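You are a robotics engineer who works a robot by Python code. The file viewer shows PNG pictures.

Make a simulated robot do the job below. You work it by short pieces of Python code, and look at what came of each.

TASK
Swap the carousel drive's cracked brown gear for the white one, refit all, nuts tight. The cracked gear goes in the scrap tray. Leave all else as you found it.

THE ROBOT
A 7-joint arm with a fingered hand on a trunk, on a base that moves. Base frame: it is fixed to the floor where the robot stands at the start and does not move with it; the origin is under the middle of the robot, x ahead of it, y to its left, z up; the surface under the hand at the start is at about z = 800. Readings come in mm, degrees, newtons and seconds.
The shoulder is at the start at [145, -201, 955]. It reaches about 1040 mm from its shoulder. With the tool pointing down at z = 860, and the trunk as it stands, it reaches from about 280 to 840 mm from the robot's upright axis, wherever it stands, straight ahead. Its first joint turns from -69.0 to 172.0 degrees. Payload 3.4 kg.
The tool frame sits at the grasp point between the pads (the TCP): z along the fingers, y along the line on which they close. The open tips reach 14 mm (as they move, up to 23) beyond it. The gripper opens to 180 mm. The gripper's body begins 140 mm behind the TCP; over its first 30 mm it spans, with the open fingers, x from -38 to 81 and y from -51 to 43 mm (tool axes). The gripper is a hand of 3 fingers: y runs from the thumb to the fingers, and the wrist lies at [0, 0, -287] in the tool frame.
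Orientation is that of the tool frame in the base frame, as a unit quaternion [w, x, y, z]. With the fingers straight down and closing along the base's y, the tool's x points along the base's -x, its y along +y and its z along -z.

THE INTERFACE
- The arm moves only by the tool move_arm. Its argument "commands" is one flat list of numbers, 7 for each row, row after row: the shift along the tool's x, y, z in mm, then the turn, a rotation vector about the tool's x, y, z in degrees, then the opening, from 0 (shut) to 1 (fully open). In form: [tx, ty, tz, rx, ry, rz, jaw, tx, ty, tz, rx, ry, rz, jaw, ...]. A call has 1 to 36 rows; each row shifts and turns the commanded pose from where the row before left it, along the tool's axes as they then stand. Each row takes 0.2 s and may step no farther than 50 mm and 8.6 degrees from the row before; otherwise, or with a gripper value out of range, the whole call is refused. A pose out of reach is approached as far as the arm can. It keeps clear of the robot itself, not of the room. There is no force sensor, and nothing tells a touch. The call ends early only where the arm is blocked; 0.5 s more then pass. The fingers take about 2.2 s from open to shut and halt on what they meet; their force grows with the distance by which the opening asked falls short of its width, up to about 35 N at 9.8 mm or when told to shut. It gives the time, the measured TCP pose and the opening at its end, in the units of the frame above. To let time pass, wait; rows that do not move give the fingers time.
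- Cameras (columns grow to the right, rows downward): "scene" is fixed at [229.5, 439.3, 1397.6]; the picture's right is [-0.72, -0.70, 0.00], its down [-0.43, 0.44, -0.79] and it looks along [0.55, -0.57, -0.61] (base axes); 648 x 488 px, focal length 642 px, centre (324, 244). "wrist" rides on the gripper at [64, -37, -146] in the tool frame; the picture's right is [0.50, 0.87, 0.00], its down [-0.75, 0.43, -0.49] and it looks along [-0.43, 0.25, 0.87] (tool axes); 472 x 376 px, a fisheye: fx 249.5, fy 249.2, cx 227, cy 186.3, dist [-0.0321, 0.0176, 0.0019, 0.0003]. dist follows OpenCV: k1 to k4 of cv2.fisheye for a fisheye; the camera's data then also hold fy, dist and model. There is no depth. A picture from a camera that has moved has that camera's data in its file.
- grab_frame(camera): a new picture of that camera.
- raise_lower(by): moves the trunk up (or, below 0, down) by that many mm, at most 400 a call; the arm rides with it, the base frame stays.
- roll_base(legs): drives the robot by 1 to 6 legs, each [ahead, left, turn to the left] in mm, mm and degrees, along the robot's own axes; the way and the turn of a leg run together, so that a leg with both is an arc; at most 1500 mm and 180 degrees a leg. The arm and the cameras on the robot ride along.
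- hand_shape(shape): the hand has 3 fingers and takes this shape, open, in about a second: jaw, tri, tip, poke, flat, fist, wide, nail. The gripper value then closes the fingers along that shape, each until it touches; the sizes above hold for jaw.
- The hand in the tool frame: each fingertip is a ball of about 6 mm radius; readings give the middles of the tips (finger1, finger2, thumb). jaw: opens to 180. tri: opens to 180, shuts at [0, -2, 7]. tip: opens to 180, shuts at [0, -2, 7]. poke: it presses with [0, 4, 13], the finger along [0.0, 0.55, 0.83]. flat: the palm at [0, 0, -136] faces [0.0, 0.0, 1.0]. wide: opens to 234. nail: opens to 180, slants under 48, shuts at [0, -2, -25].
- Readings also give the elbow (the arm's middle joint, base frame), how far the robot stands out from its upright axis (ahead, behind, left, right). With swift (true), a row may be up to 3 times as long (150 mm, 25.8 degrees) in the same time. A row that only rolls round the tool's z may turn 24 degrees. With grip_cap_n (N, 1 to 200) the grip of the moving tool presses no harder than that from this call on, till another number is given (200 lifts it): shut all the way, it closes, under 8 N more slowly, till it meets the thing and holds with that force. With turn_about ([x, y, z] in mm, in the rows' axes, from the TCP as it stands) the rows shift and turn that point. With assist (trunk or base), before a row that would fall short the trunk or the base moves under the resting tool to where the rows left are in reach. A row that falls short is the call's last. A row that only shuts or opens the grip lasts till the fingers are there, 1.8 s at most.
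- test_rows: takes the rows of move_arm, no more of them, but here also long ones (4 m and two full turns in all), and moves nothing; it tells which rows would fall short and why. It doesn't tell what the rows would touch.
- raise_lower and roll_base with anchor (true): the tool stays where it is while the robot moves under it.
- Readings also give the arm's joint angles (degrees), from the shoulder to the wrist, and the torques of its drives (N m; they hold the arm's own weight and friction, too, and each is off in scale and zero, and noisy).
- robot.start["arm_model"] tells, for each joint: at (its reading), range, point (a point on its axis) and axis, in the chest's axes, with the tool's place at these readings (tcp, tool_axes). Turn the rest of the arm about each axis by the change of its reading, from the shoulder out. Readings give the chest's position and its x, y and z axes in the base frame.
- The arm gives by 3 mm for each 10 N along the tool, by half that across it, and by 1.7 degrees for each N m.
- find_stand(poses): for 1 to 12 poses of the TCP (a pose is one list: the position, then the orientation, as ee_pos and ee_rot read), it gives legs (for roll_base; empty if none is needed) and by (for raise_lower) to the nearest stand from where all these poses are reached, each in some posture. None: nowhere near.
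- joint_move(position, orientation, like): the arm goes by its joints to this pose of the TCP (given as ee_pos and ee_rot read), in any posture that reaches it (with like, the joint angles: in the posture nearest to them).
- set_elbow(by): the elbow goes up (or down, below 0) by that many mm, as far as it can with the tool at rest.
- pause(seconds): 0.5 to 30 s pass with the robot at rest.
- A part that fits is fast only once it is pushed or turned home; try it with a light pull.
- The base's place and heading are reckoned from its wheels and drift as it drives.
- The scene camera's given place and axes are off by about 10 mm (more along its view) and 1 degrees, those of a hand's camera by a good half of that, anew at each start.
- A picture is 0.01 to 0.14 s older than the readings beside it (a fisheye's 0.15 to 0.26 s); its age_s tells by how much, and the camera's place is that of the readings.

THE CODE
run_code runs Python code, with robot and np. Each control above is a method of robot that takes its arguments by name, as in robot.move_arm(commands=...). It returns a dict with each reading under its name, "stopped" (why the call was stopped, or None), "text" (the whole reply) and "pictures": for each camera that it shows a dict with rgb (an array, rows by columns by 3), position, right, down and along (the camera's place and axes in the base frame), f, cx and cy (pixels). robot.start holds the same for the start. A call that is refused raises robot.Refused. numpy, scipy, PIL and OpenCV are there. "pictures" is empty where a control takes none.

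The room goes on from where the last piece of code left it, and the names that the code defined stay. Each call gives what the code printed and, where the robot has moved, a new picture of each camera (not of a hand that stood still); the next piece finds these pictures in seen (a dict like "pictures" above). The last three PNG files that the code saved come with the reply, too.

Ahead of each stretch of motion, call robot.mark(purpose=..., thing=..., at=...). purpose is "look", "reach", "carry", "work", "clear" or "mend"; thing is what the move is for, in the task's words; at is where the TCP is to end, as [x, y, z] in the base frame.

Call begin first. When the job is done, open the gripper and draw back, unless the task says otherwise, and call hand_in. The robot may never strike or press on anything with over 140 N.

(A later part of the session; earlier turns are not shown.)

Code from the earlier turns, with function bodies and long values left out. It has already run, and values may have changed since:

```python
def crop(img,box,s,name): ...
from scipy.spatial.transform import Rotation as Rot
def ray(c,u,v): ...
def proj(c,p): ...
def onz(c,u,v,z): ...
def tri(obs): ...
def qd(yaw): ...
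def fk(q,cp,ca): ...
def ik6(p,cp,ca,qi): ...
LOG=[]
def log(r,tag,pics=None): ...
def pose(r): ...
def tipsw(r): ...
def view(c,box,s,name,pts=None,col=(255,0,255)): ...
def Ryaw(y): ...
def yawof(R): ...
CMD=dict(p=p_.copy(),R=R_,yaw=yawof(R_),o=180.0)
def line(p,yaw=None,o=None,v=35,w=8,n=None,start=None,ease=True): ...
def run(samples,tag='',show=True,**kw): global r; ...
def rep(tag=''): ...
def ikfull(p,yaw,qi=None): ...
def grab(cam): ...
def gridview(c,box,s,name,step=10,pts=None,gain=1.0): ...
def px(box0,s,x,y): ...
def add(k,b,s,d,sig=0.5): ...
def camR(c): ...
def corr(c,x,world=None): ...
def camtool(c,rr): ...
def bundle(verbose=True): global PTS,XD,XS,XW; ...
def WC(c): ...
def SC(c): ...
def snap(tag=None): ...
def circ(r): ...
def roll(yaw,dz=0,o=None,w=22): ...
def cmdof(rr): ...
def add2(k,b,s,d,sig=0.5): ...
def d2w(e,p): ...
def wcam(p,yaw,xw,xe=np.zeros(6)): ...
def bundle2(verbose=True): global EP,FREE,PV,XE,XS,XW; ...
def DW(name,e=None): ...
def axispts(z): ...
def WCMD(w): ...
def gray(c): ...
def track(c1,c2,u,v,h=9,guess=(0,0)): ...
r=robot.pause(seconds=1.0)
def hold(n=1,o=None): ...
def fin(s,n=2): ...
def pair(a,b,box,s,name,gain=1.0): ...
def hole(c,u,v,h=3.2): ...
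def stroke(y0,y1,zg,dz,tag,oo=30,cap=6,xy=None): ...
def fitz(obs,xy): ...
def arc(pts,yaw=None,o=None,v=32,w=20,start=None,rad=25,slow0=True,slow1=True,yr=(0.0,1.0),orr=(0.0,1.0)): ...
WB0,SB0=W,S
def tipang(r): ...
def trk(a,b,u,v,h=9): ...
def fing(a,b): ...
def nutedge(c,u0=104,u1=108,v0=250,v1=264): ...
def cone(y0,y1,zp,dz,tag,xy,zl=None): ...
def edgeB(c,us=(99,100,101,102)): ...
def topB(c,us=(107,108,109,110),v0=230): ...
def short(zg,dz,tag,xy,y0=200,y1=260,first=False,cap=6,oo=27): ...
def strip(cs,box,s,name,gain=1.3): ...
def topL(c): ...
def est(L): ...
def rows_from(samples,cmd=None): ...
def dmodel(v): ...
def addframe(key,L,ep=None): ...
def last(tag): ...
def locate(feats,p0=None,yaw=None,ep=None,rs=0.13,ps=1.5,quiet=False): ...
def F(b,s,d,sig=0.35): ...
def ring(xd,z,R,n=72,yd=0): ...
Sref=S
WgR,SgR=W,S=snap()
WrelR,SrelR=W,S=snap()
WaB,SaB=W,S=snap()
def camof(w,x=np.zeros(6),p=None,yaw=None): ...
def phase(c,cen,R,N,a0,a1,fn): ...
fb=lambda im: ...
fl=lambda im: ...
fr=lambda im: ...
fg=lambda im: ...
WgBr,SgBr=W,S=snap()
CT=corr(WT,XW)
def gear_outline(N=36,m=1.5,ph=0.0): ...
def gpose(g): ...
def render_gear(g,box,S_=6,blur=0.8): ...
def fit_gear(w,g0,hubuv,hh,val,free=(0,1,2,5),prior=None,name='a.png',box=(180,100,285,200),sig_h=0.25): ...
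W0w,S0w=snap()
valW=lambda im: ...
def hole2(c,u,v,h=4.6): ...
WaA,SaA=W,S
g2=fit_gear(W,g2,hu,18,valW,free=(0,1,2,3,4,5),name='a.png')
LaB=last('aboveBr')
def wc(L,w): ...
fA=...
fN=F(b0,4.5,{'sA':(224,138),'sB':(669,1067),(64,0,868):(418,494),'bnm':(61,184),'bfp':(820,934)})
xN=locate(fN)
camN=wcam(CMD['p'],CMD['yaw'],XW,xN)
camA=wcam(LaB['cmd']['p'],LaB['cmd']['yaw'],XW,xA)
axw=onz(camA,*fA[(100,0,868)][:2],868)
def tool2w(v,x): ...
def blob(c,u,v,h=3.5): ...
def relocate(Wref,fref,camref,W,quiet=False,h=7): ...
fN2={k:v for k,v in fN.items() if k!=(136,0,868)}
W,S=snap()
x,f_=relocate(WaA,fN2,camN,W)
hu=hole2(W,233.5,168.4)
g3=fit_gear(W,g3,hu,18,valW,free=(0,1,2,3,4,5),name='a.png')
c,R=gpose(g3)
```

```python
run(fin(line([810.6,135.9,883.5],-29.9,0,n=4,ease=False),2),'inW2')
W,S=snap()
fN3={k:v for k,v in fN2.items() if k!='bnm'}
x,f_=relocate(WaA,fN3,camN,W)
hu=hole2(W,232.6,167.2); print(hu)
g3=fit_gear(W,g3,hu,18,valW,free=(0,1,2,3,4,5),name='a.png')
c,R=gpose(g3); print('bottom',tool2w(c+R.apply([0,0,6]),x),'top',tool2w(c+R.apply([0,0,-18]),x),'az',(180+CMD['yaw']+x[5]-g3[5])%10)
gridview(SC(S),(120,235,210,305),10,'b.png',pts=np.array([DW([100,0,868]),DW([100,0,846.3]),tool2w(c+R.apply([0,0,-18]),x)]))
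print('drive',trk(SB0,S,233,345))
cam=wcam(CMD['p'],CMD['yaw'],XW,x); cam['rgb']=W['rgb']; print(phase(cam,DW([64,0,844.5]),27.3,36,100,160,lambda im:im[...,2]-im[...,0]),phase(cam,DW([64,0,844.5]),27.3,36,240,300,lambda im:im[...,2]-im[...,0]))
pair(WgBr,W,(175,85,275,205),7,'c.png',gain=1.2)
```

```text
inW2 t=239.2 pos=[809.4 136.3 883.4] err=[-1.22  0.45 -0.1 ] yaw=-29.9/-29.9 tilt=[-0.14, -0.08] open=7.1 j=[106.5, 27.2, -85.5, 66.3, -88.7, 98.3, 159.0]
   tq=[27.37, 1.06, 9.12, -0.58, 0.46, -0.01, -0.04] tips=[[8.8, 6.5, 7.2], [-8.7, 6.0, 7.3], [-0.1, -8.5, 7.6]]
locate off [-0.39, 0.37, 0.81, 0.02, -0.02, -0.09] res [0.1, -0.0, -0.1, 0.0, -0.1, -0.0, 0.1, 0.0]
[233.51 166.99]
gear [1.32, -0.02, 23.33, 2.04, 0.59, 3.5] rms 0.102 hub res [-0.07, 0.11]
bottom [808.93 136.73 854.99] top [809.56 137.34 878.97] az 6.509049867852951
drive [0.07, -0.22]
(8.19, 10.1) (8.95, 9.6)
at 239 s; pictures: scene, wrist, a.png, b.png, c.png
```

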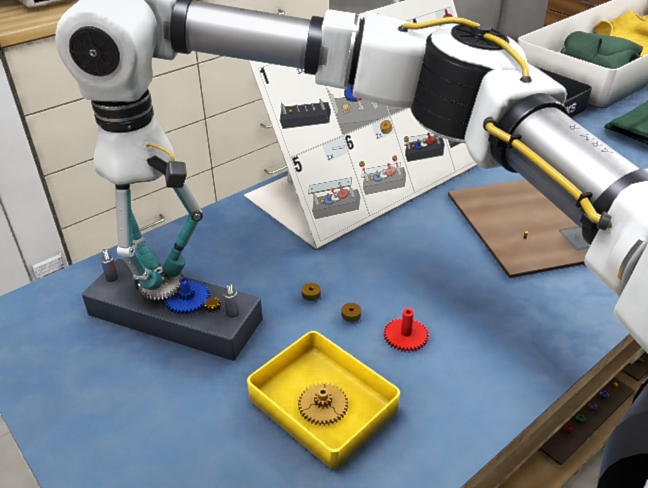

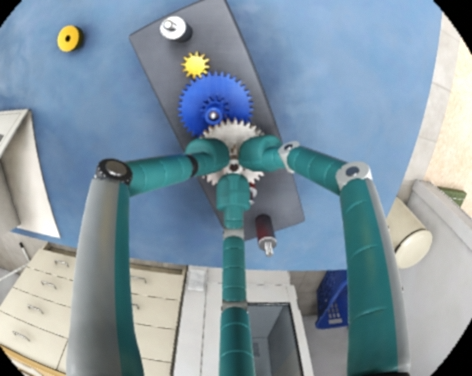

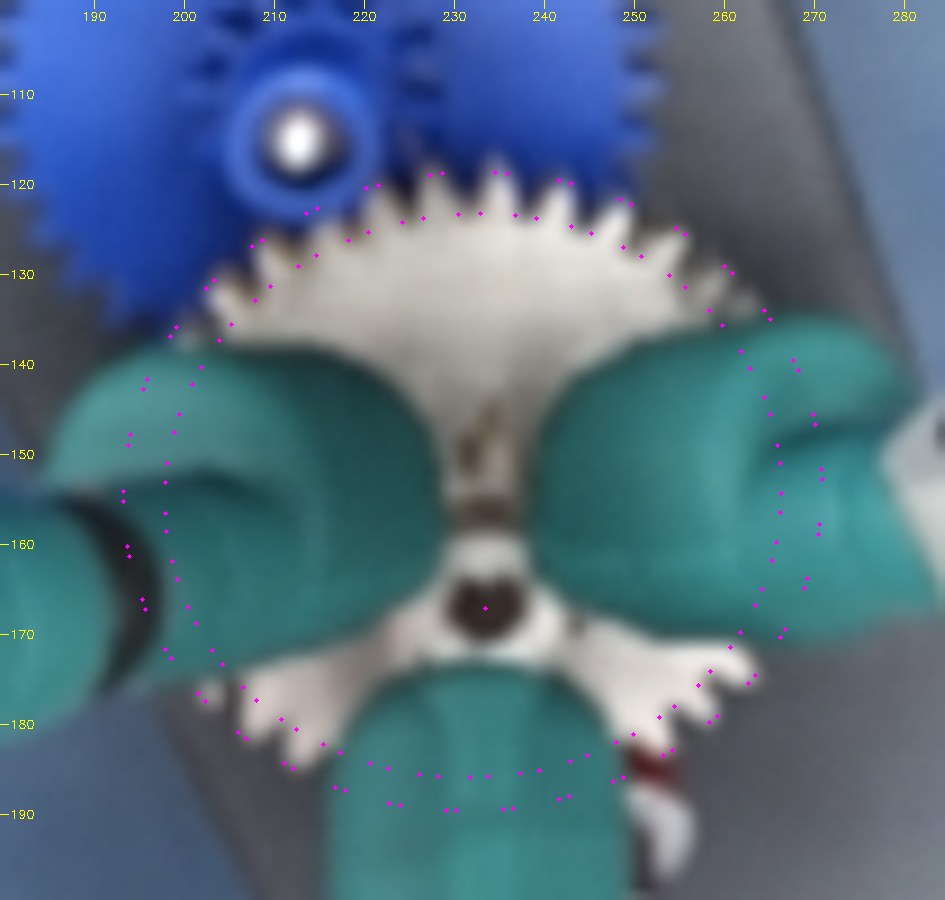

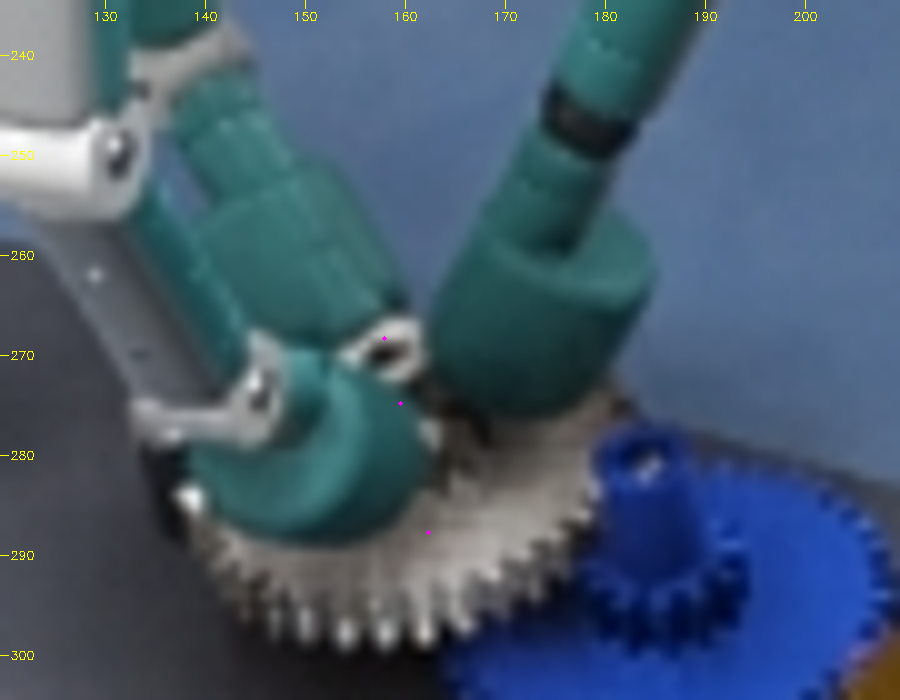

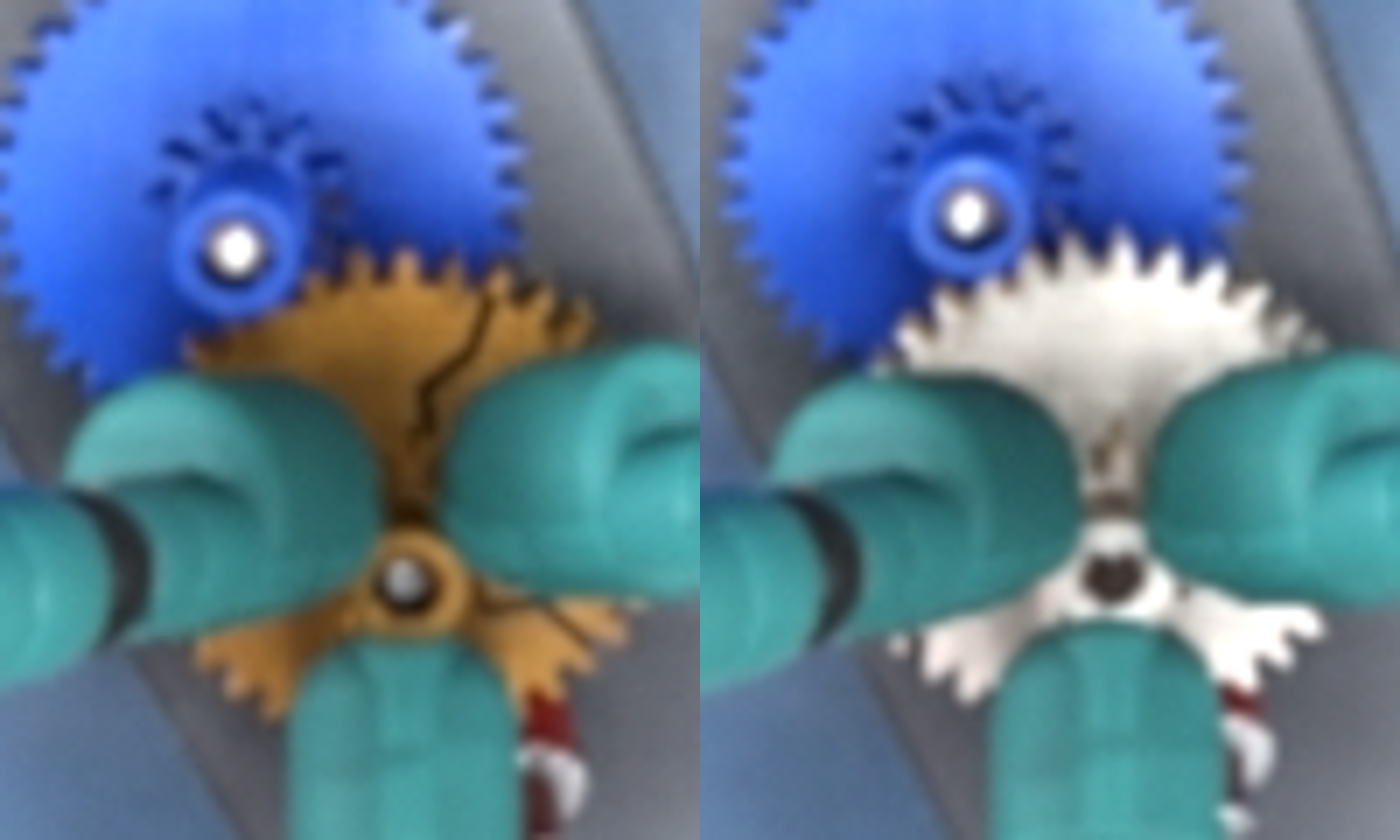

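```python
run(fin(line([810.3,135.7,874.3],-29.9,0,n=5,ease=False),2),'seatW')
W,S=snap()
x,f_=relocate(WaA,fN3,camN,W)
hu=hole2(W,233.2,167.2); print(hu)
g3=fit_gear(W,g3,hu,18,valW,free=(0,1,2,3,4,5),name='a.png')
c,R=gpose(g3); print('bottom',tool2w(c+R.apply([0,0,6]),x),'top',tool2w(c+R.apply([0,0,-18]),x),'az',(180+CMD['yaw']+x[5]-g3[5])%10)
pair(SgBr,S,(120,245,210,315),8,'b.png',gain=1.2)
print('drive',trk(SB0,S,233,345))
pair(WgBr,W,(175,85,275,205),7,'c.png',gain=1.2)
```

```text
seatW t=240.7 pos=[808.4 136.9 878.5] err=[-1.9   1.21  4.2 ] yaw=-29.9/-29.9 tilt=[-0.11, 0.03] open=7.3 j=[106.0, 27.3, -85.6, 66.5, -88.9, 97.7, 159.0]
   tq=[22.77, -0.13, 6.28, -0.8, 0.13, -0.12, -0.04] tips=[[8.8, 6.5, 7.2], [-9.5, 5.1, 7.0], [-0.1, -8.5, 7.6]]
locate off [-0.28, 0.63, 4.86, 0.01, -0.05, -0.09] res [0.2, 0.1, 0.1, 0.5, -0.2, -0.4, 0.0, -0.0]
[233.26 167.4 ]
gear [1.1, -0.01, 23.28, 2.26, 0.58, 3.81] rms 0.13 hub res [0.1, 0.05]
bottom [808.91 136.7  849.89] top [809.58 137.39 873.87] az 6.198618770803023
drive [0.1, -0.24]
at 241 s; pictures: scene, wrist, a.png, b.png, c.png
```

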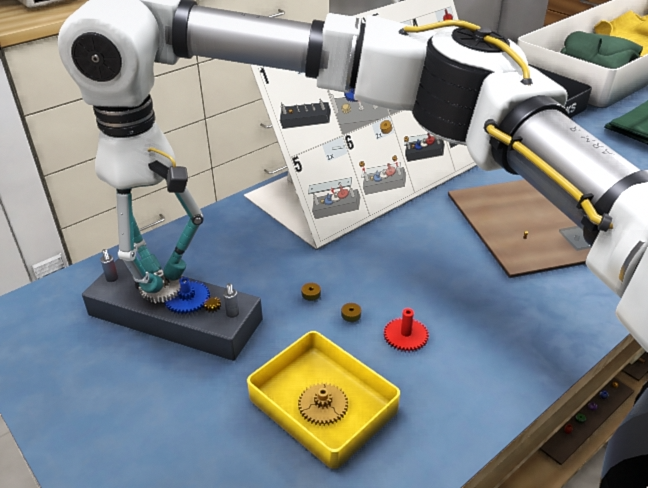

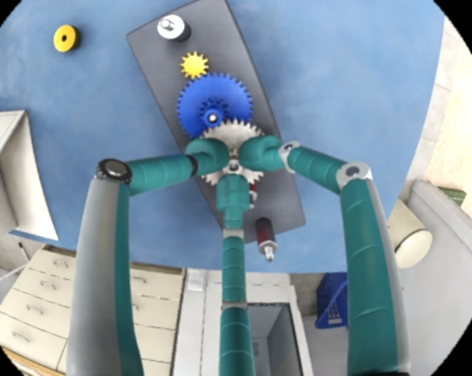

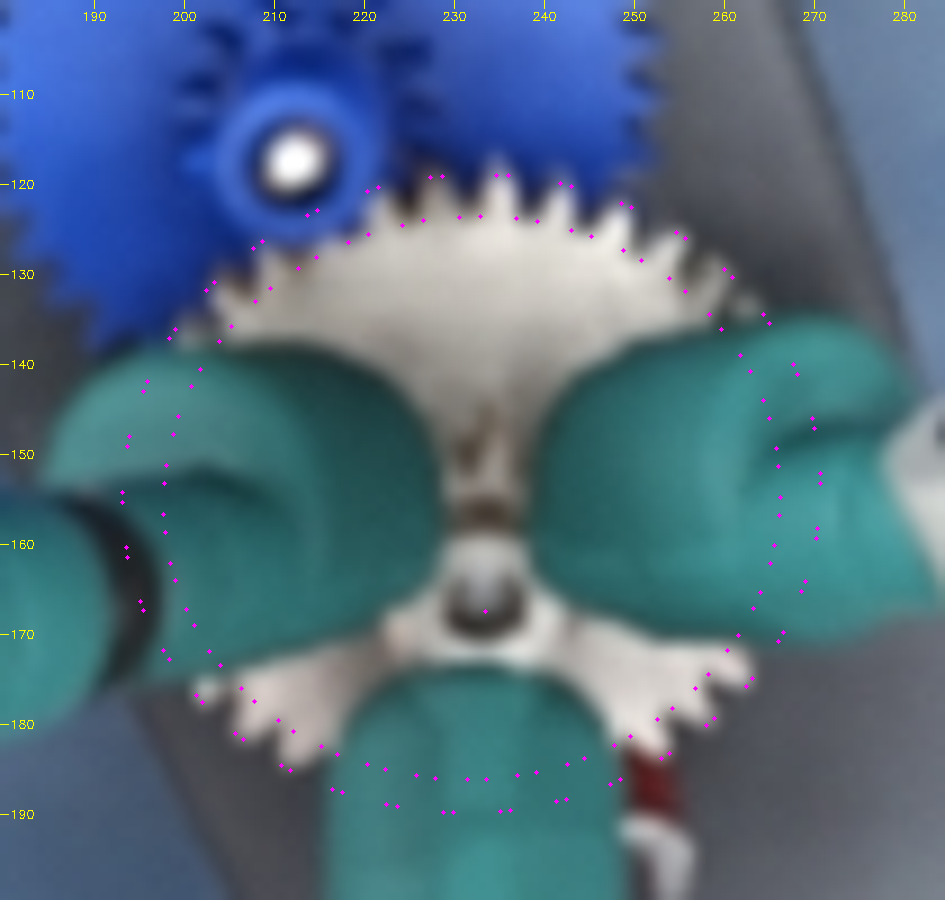

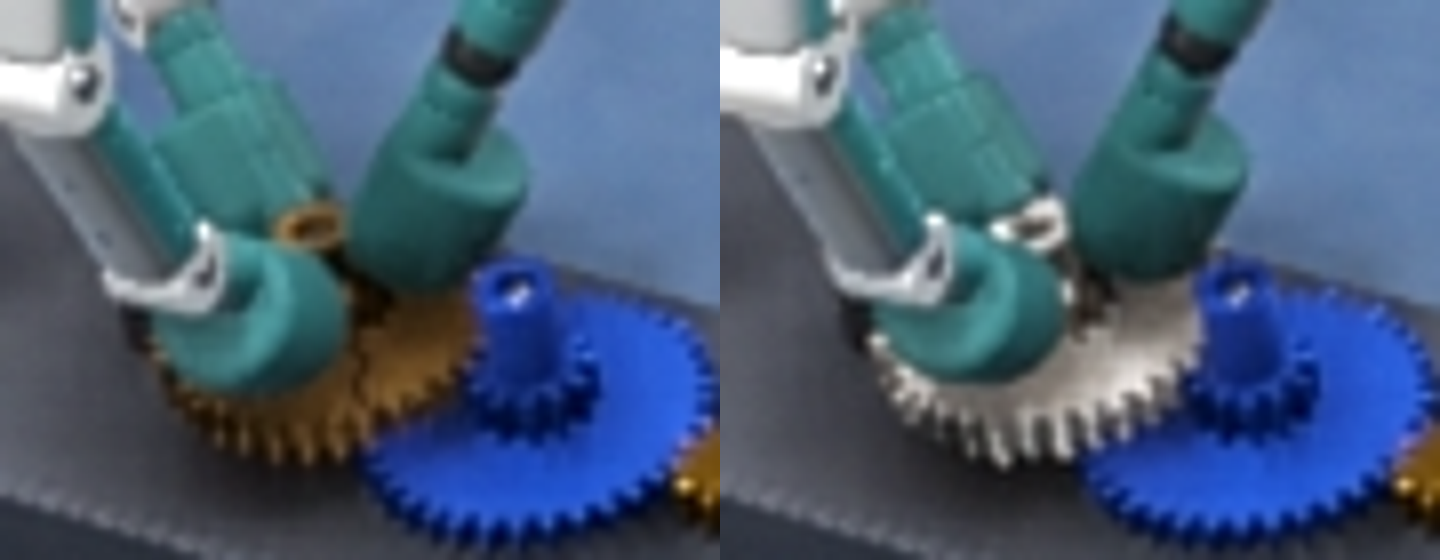

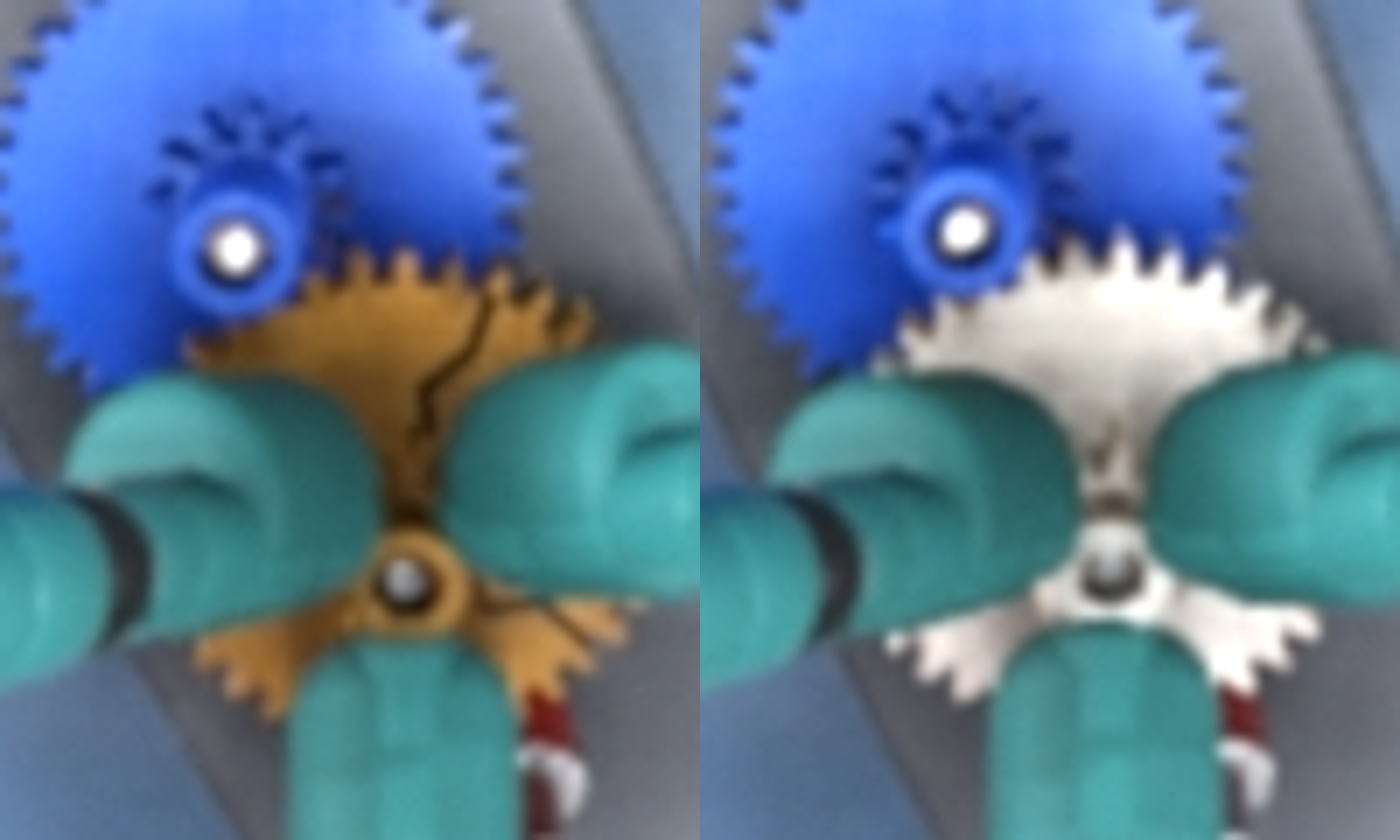

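```python
robot.mark(purpose='clear',thing='white gear',at=[810.0,136.0,879])
p=np.array([810.0,136.0,877.8])
run(fin([(p,-29.9,0),(p+[0,0,1],-29.9,15)],2),'relW')
W,S=snap(); WrW,SrW=W,S
x,f_=relocate(WaA,fN3,camN,W)
hu=hole2(W,233.2,167.2); print(hu)
g4=fit_gear(W,g3,hu,18,valW,free=(0,1,2,5),name='a.png',sig_h=1.0) if False else None
pair(LaB['S'] if 'S' in LaB else LaB['pics']['scene'],S,(120,245,210,315),8,'b.png',gain=1.2)
print('drive',trk(SB0,S,233,345))
pair(WgBr,W,(200,135,265,200),11,'c.png',gain=1.0)
```

```text
relW t=242.0 pos=[808.4 136.7 878.7] err=[-1.6   0.72 -0.1 ] yaw=-29.9/-29.9 tilt=[-0.17, -0.19] open=15.6 j=[106.1, 27.3, -85.6, 66.6, -88.9, 97.9, 159.1]
   tq=[28.53, -0.63, 9.4, -0.26, 0.92, 0.07, 0.02] tips=[[11.4, 7.4, 7.5], [-12.1, 6.5, 6.7], [0.0, -13.0, 7.1]]
locate off [0.12, -0.17, 0.34, -0.02, -0.01, -0.11] res [0.0, 0.0, 0.1, 0.1, 0.0, -0.1, -0.3, -0.0]
[233.2  166.95]
drive [0.07, -0.24]
at 242 s; pictures: scene, wrist, b.png, c.png
```

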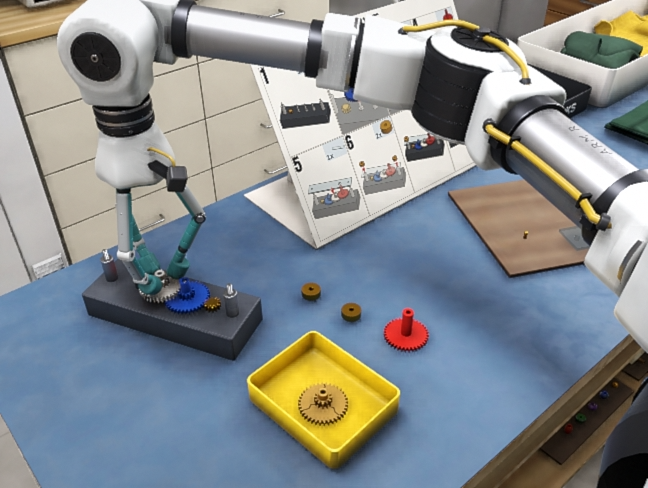

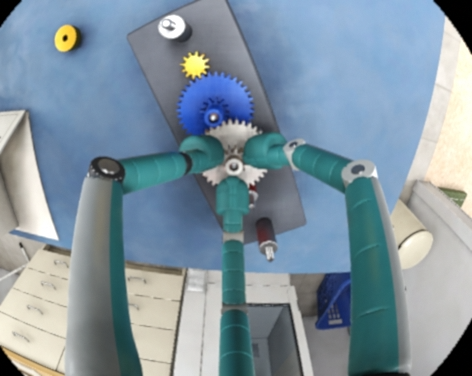

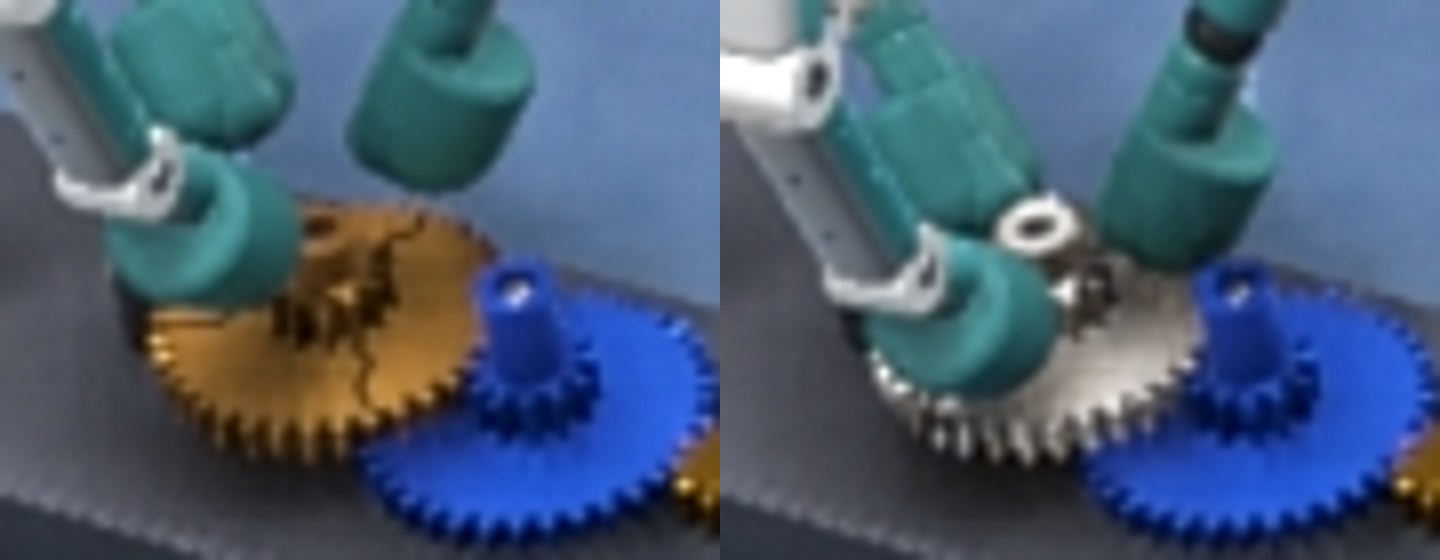

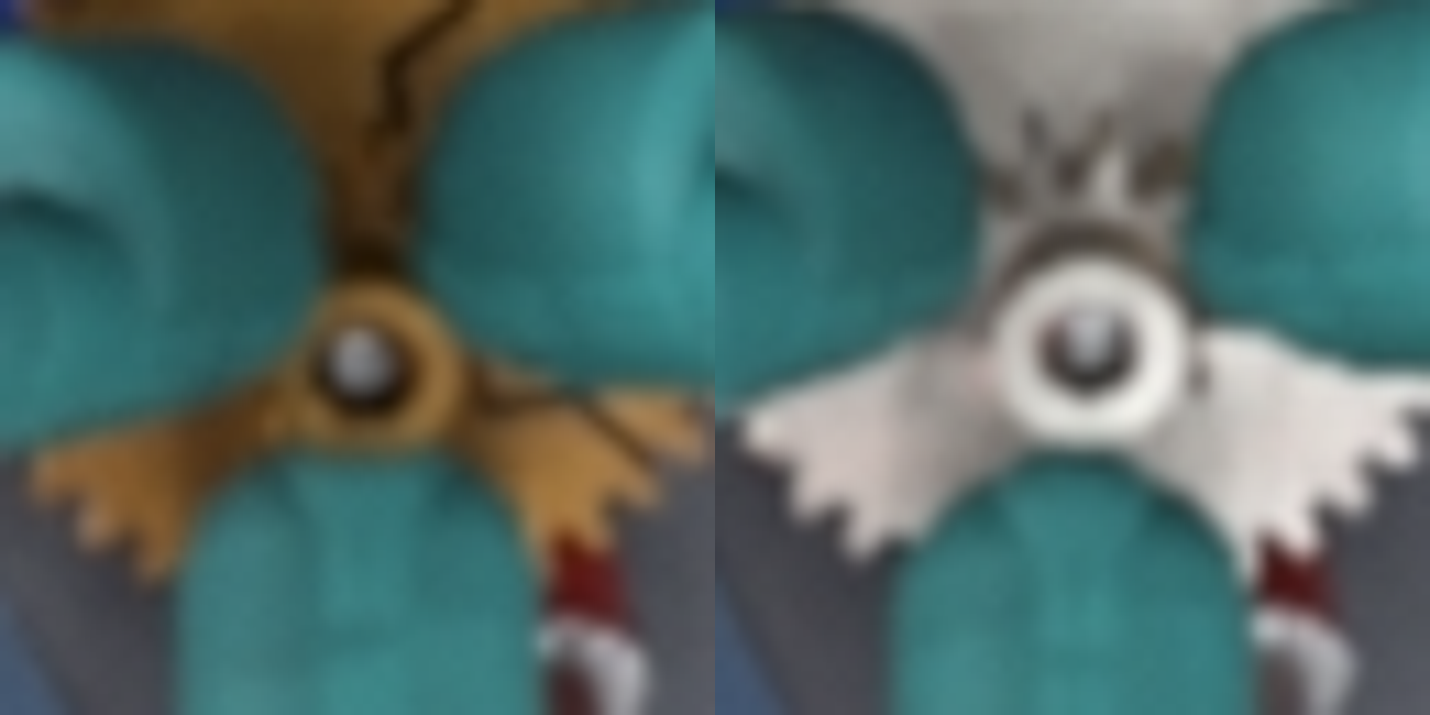

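```python
robot.mark(purpose='clear',thing='white gear',at=[809,135.5,912])
run(fin(line([809,135.5,912],-28,24,n=4),2),'upW')
W,S=snap(); WuW,SuW=W,S
x,f_=relocate(WaA,fN3,camN,W); xU=x
cam=wcam(CMD['p'],CMD['yaw'],XW,x); cam['rgb']=W['rgb']; camU=cam
cw=DW([100,0,852.3]); cp=DW([100,0,861.0])
print('big',[phase(cam,cw,27.3,36,a,a+50,lambda im:im[...,0]) for a in (100,130,220,250)])
gridview(cam,(195,105,270,185),12,'a.png',pts=np.array([cp+10.3*np.array([np.cos(a),np.sin(a),0]) for a in np.radians(np.arange(0,360,30))]))
pair(Sref,S,(120,245,210,315),8,'b.png',gain=1.2)
camA['rgb']=WaB['rgb']
gridview(camA,(195,115,270,195),12,'c.png',pts=np.array([cp+10.3*np.array([np.cos(a),np.sin(a),0]) for a in np.radians(np.arange(0,360,30))]),gain=1.3)
```

```text
upW t=243.3 pos=[807.  134.6 912.4] err=[-2.04 -0.89  0.4 ] yaw=-28.2/-28.0 tilt=[-0.31, 0.19] open=23.6 j=[108.5, 27.0, -84.6, 65.5, -87.7, 100.6, 156.9]
   tq=[28.53, 0.23, 9.36, -0.33, 0.93, 0.13, -0.05] tips=[[15.8, 8.7, 7.4], [-16.0, 9.3, 7.2], [-0.3, -18.0, 7.6]]
locate off [0.26, 0.92, 0.26, 0.05, -0.04, -0.29] res [0.5, 0.2, -0.3, 0.2, -0.5, -0.8, 0.6, 0.0]
big [(3.04, 18.2), (3.86, 26.1), (7.42, 14.6), (3.86, 0.1)]
at 243 s; pictures: scene, wrist, a.png, b.png, c.png
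```

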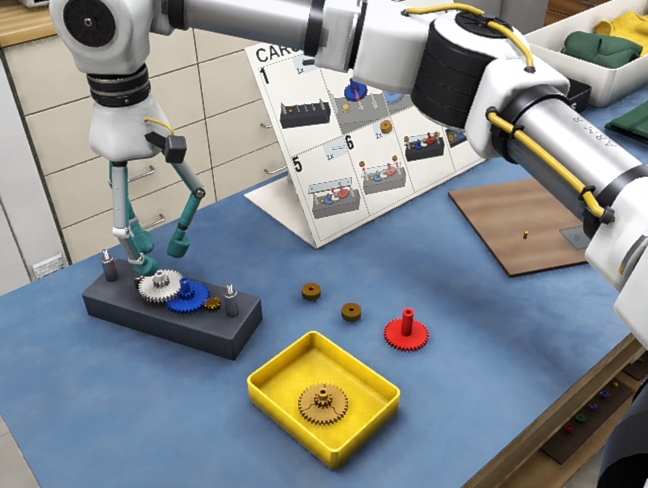

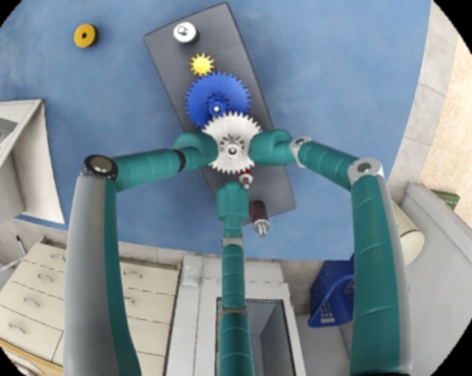

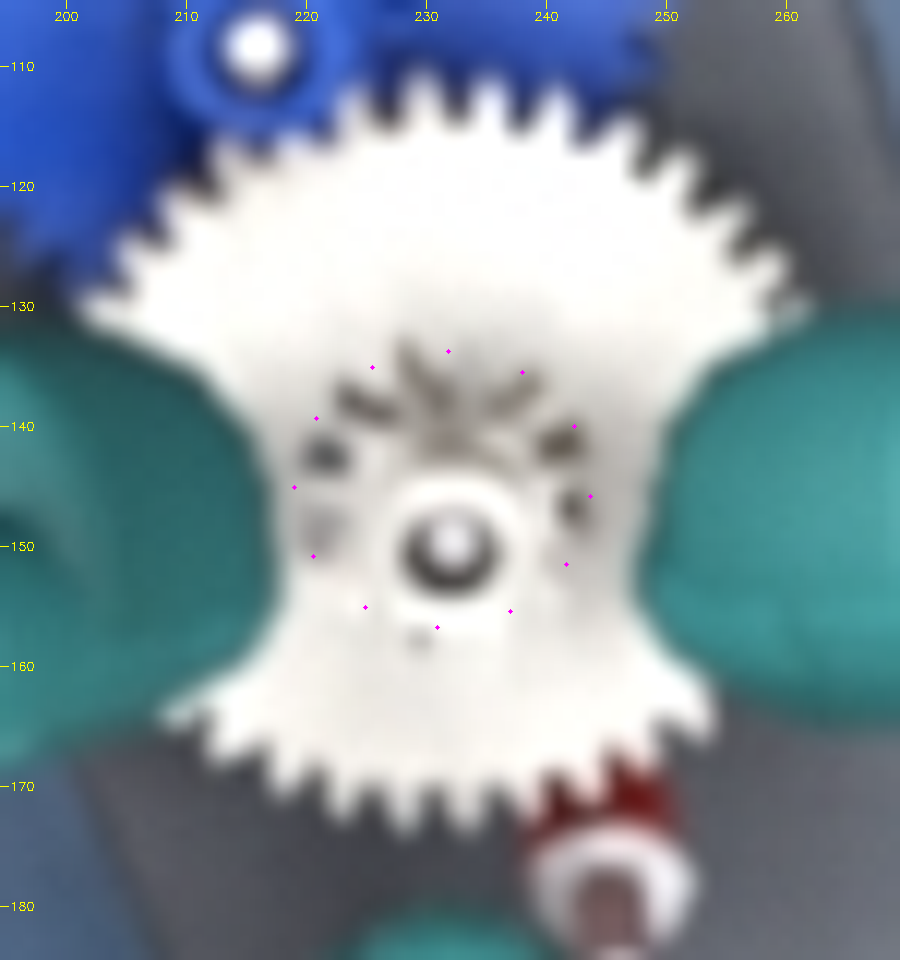

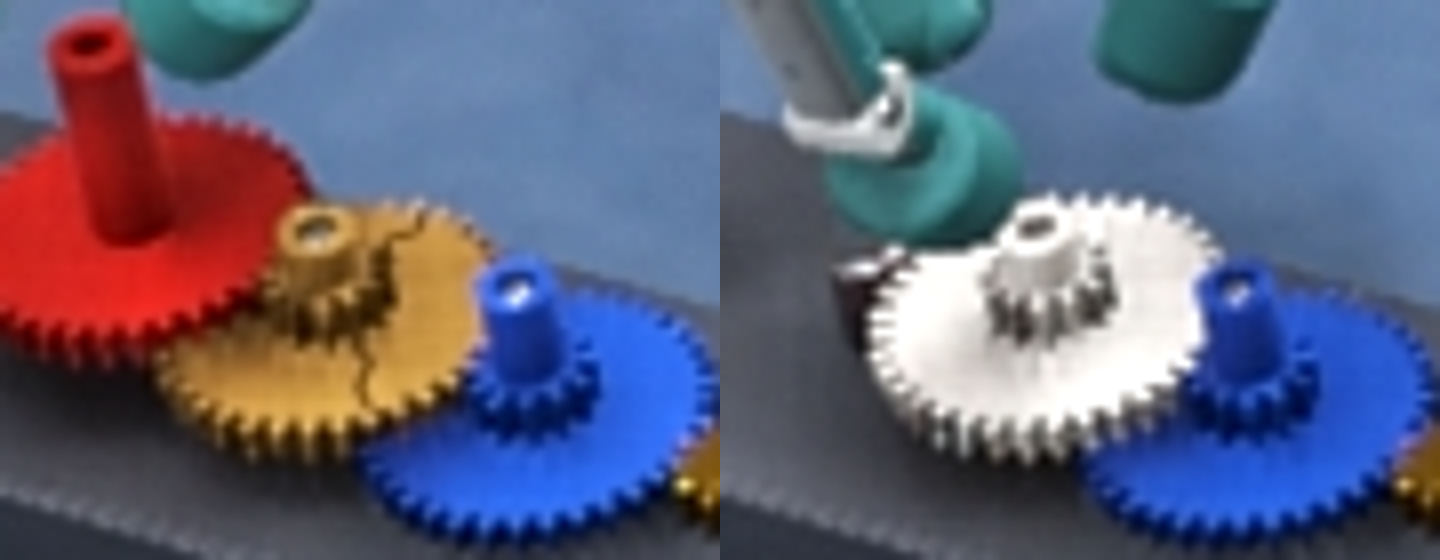

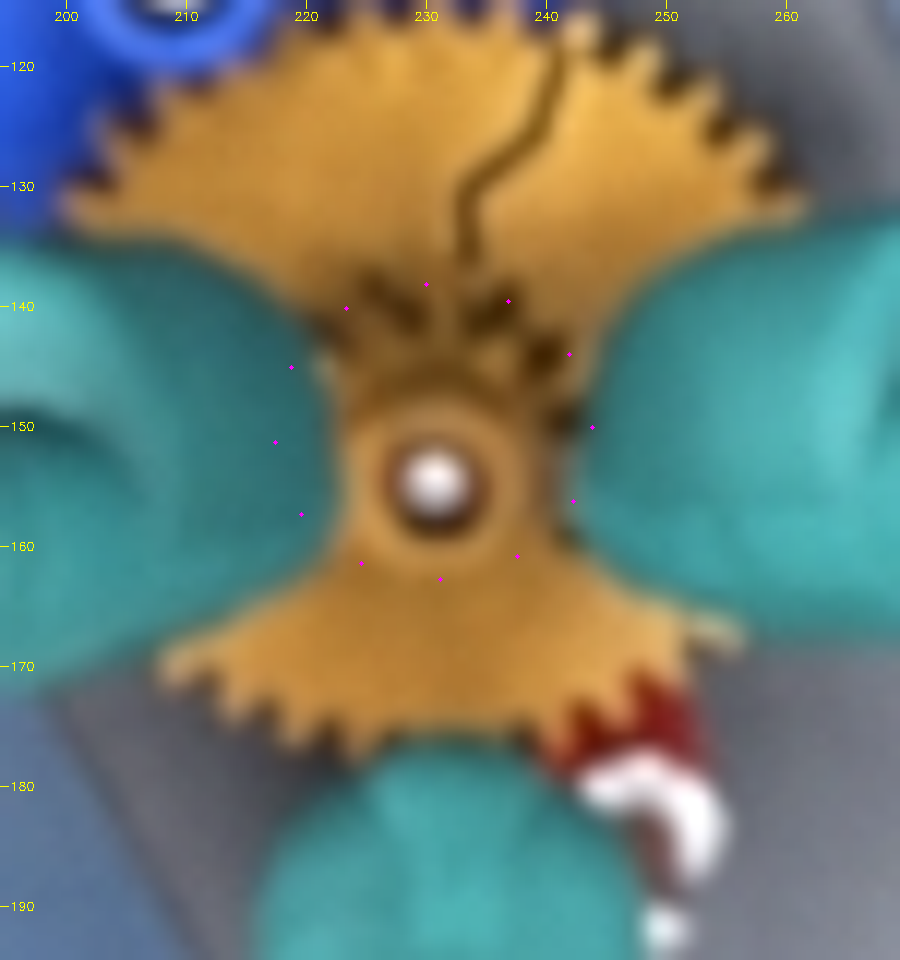

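```python
tgt=np.array([560.1,-50.0,832.0])
robot.mark(purpose='reach',thing='red gear',at=tgt.tolist())
s=arc([[785,117,922],[562,-48.5,915],tgt],52,24,v=36,w=8.2,rad=38,yr=(0.05,0.75))
print(len(s),[x[0].round(0).tolist() for x in s[-8:]])
run(fin(s,2),'atRed')
W,S=snap(); 
print(est(LOG[-1]), est(last('relRed')))
pair(WrelR,W,(170,95,295,215),6,'a.png')
pair(last('relRed').get('S') or last('relRed')['pics']['scene'],S,(365,270,450,360),8,'b.png')
```

```text
17 [[618.0, -7.0, 917.0], [593.0, -25.0, 916.0], [571.0, -42.0, 908.0], [562.0, -49.0, 885.0], [561.0, -49.0, 863.0], [560.0, -50.0, 846.0], [560.0, -50.0, 836.0], [560.0, -50.0, 832.0]]
atRed t=247.2 pos=[557.7 -50.1 831.8] err=[-2.43 -0.08 -0.2 ] yaw=52.0/52.0 tilt=[0.05, 0.15] open=23.6 j=[101.6, 74.2, -84.8, 120.2, -87.5, 94.8, 83.8]
   tq=[13.63, 0.69, 8.99, -0.65, 0.8, -0.04, 0.02] tips=[[15.8, 8.7, 7.4], [-16.0, 9.3, 7.2], [-0.3, -18.0, 7.6]]
[[557.7  -50.1  831.8 ]
 [556.86 -49.23 830.2 ]] [[558.9  -50.8  829.9 ]
 [558.66 -49.23 830.3 ]]
at 247 s; pictures: scene, wrist, a.png, b.png
```

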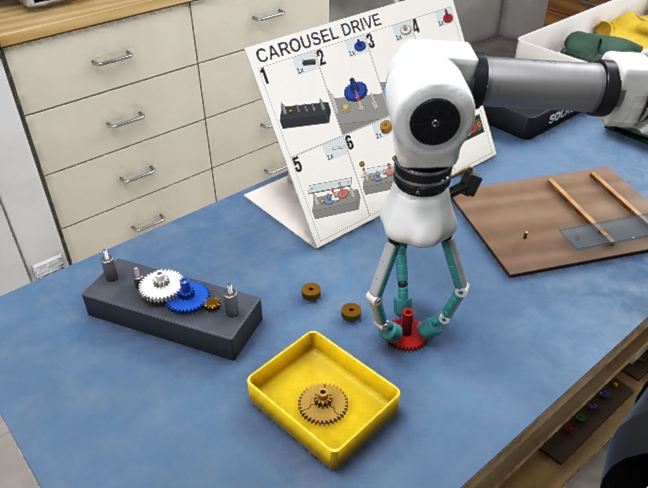

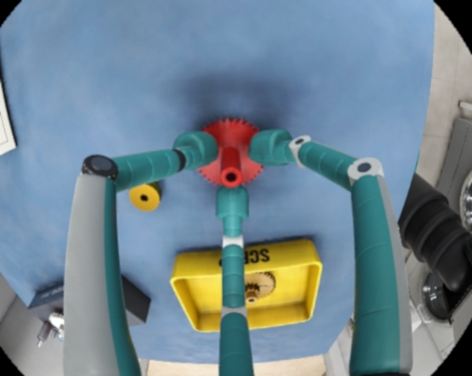

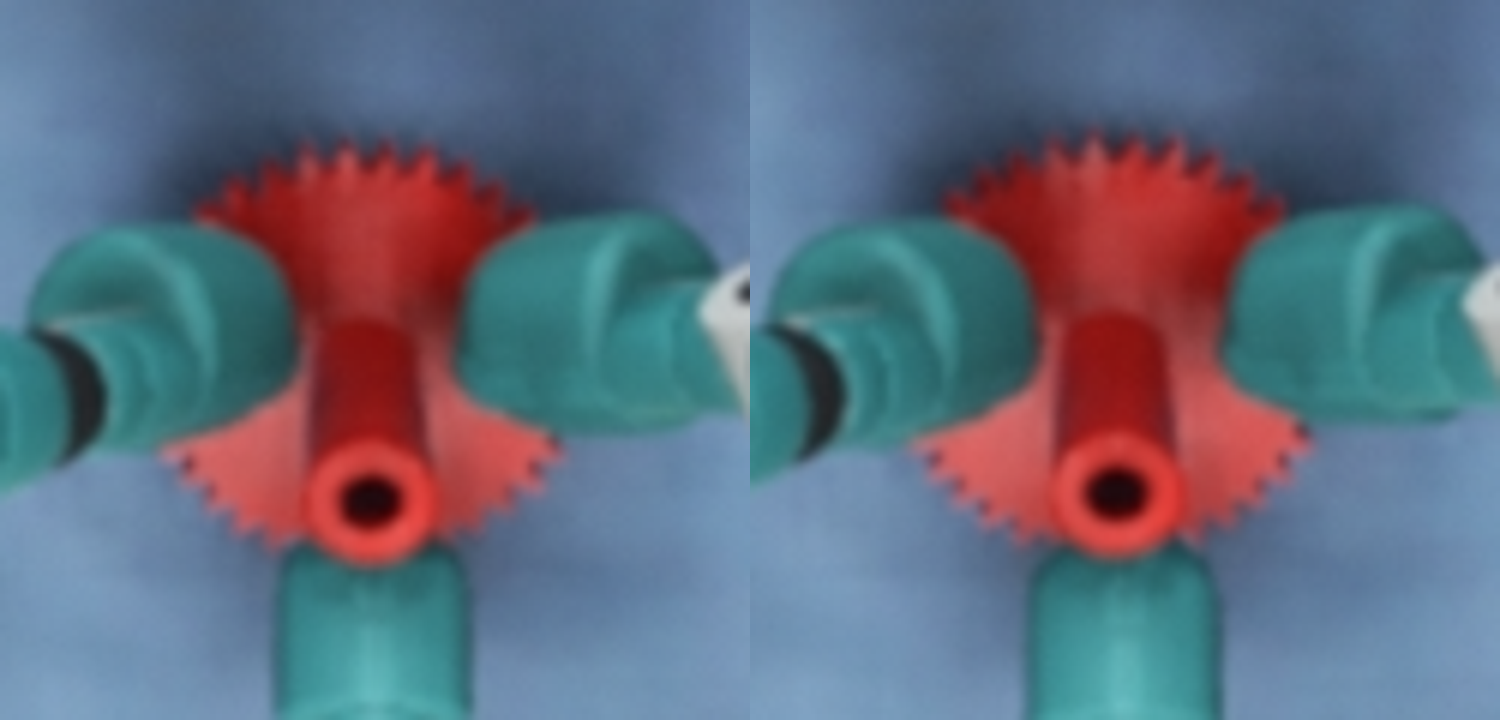

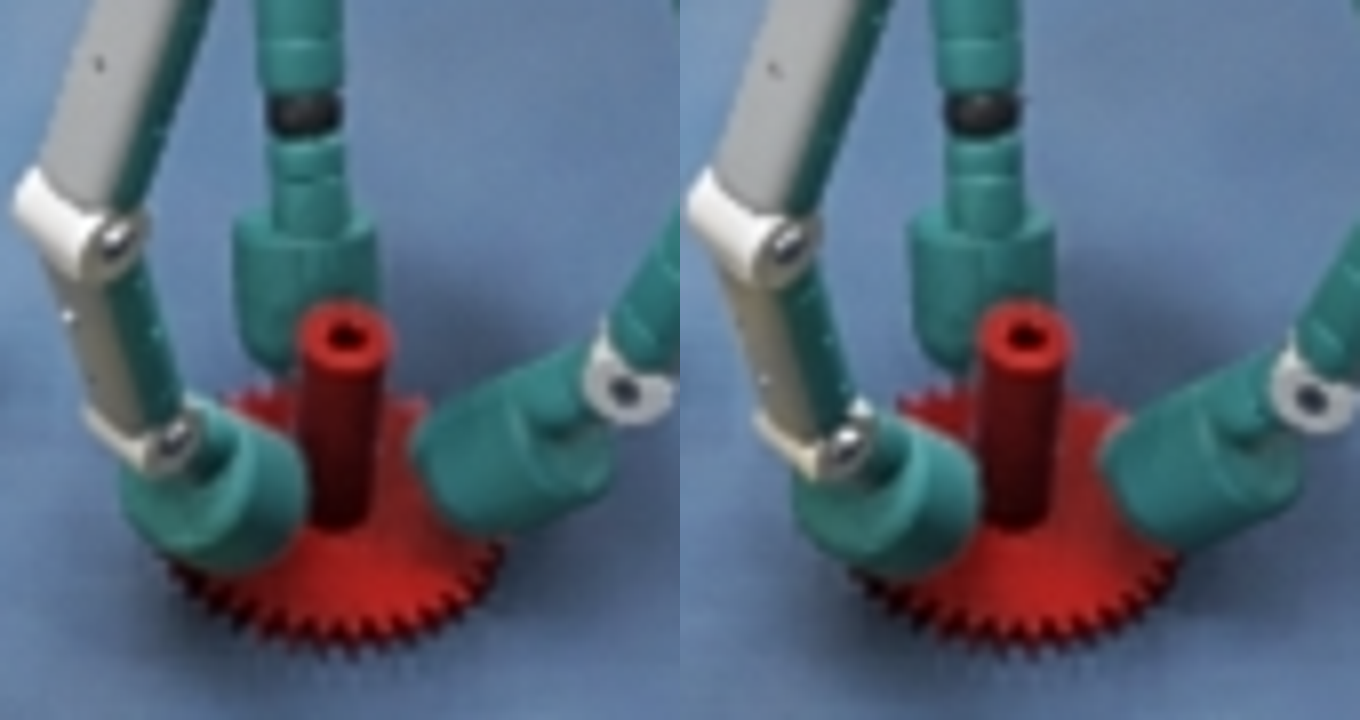

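```python
valR=lambda im: im[...,0]-im[...,2]
def holeR(c,u,v,h=5.0):
    g=np.asarray(c['rgb'],float)[...,0]
    for _ in range(6):
        yy,xx=np.mgrid[int(v)-9:int(v)+11,int(u)-9:int(u)+11]; d=np.hypot((xx-u),(yy-v)); m=np.clip(h+2.0-d,0,1)
        bg=np.median(g[yy,xx][(d>h+1.5)&(d<h+3.5)]); lo=np.median(g[yy,xx][d<2.5]); w=np.clip((0.75*bg+0.25*lo-g[yy,xx])/(0.5*(bg-lo)),0,1)*m
        u,v=(w*xx).sum()/w.sum(),(w*yy).sum()/w.sum()
    return np.array([u,v])
hR=holeR(WgR,233,177.8); print(hR)
gR0=fit_gear(WgR,[0,0,30,0,0,0],hR,38,valR,name='b.png')
hu=holeR(W,230.7,176.5); print(hu)
gR=fit_gear(W,[0,-1,30,0,0,0],hu,38,valR,name='a.png')
print('shift',Ryaw(CMD['yaw']).apply([gR[0]-0.3,gR[1]-0.3,0]))
```

```text
[233.15 177.75]
gear [1.61, -1.04, 25.29, 0.0, 0.0, 4.02] rms 0.216 hub res [-1.02, 0.11]
[230.65 176.69]
gear [1.12, -1.89, 25.6, 0.0, 0.0, 5.57] rms 0.139 hub res [-0.17, 0.93]
shift [ 1.22 -2.    0.  ]
at 247 s; pictures: b.png, a.png
```

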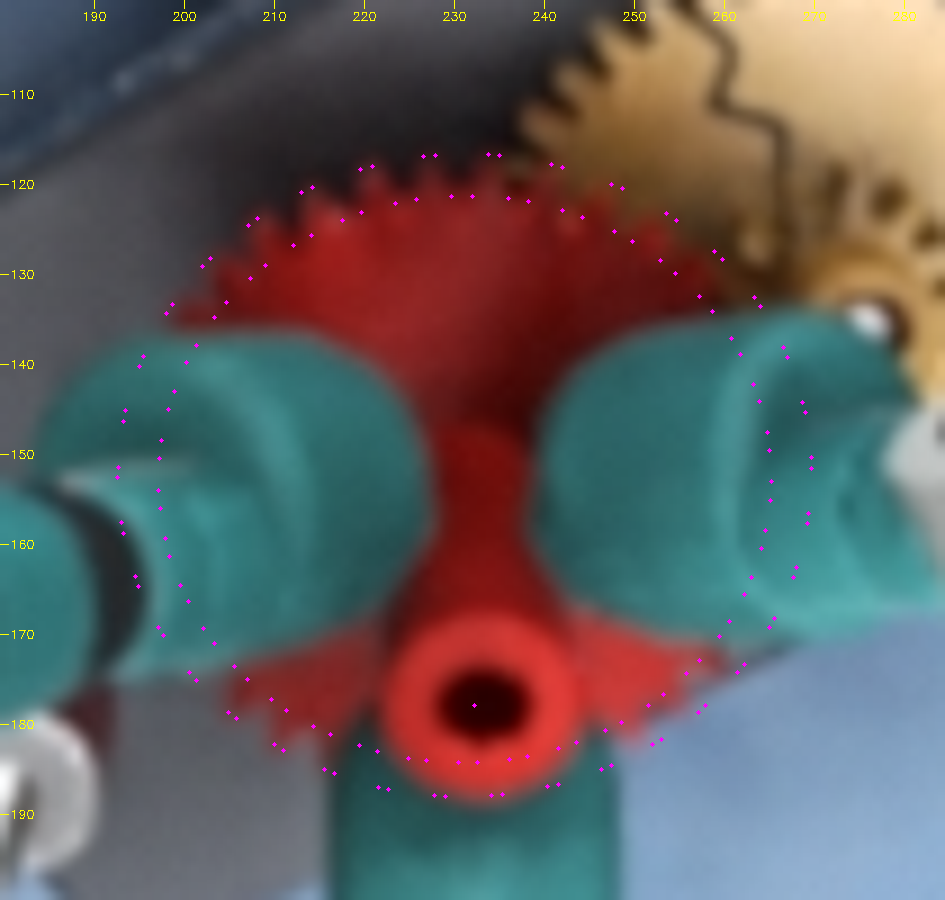

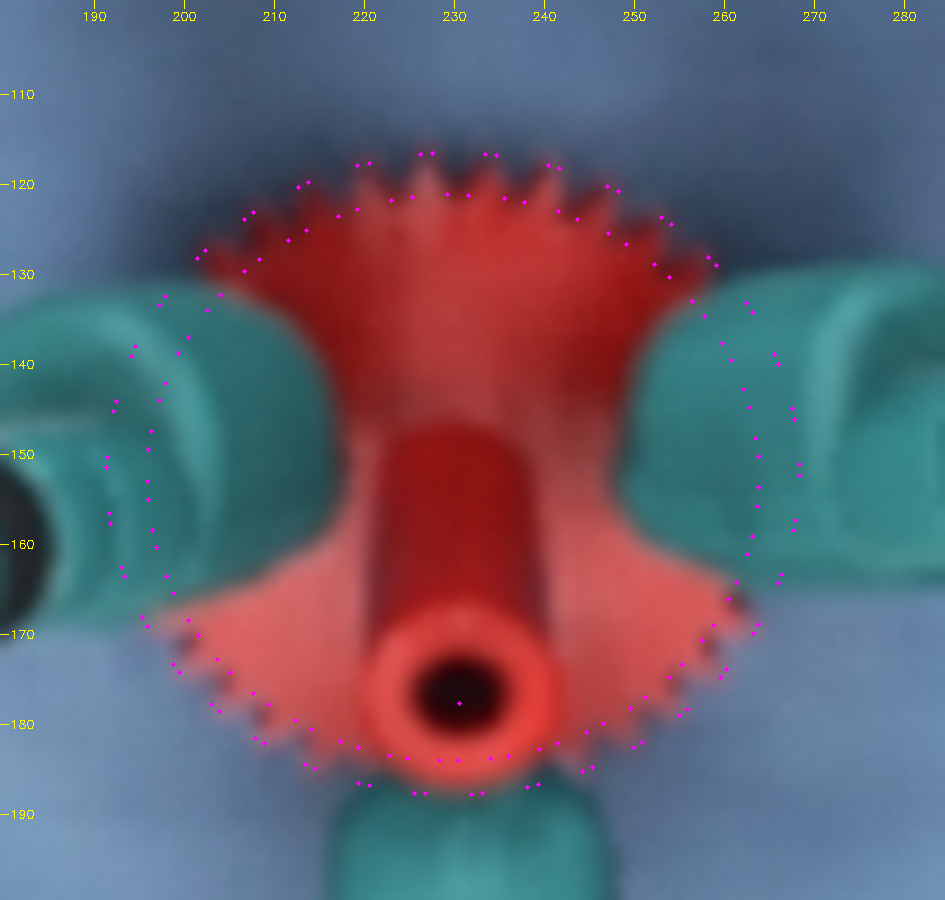

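```python
a0=onz(CT,*hR,-6.7); a1=onz(CT,*hu,-8.0); print(a0,a1)
d=Ryaw(CMD['yaw']).apply([a1[0]-a0[0]*0.7,a1[1]-a0[1]*0.7,0]); print(d)
p=CMD['p']+[d[0],d[1],-0.6]
robot.mark(purpose='reach',thing='red gear',at=p.tolist())
run(fin([(p,52,20),(p,52,0)],1),'gripRed2',grip_cap_n=6)
W,S=snap(); WgR2=W
hu=holeR(W,233,178); print(hu,circ(r))
pair(WgR,W,(180,100,285,200),7,'a.png')
```

```text
[-0.62  1.14 -6.7 ] [-0.19 -0.94 -8.  ]
[ 1.22 -1.26  0.  ]
gripRed2 t=248.6 pos=[560.2 -50.9 830.3] err=[-1.14  0.32 -1.1 ] yaw=52.0/52.0 tilt=[0.05, 0.15] open=8.6 j=[101.6, 74.3, -84.8, 120.0, -87.6, 94.8, 83.5]
   tq=[13.81, 0.69, 9.16, -0.87, 0.89, 0.04, -0.02] tips=[[8.7, 6.0, 6.6], [-8.9, 5.8, 6.7], [0.6, -9.8, 7.3]]
[232.94 179.19] (array([-0.04,  0.5 , 10.32]), array([-0.37,  0.34,  0.  ]))
at 249 s; pictures: scene, wrist, a.png
```

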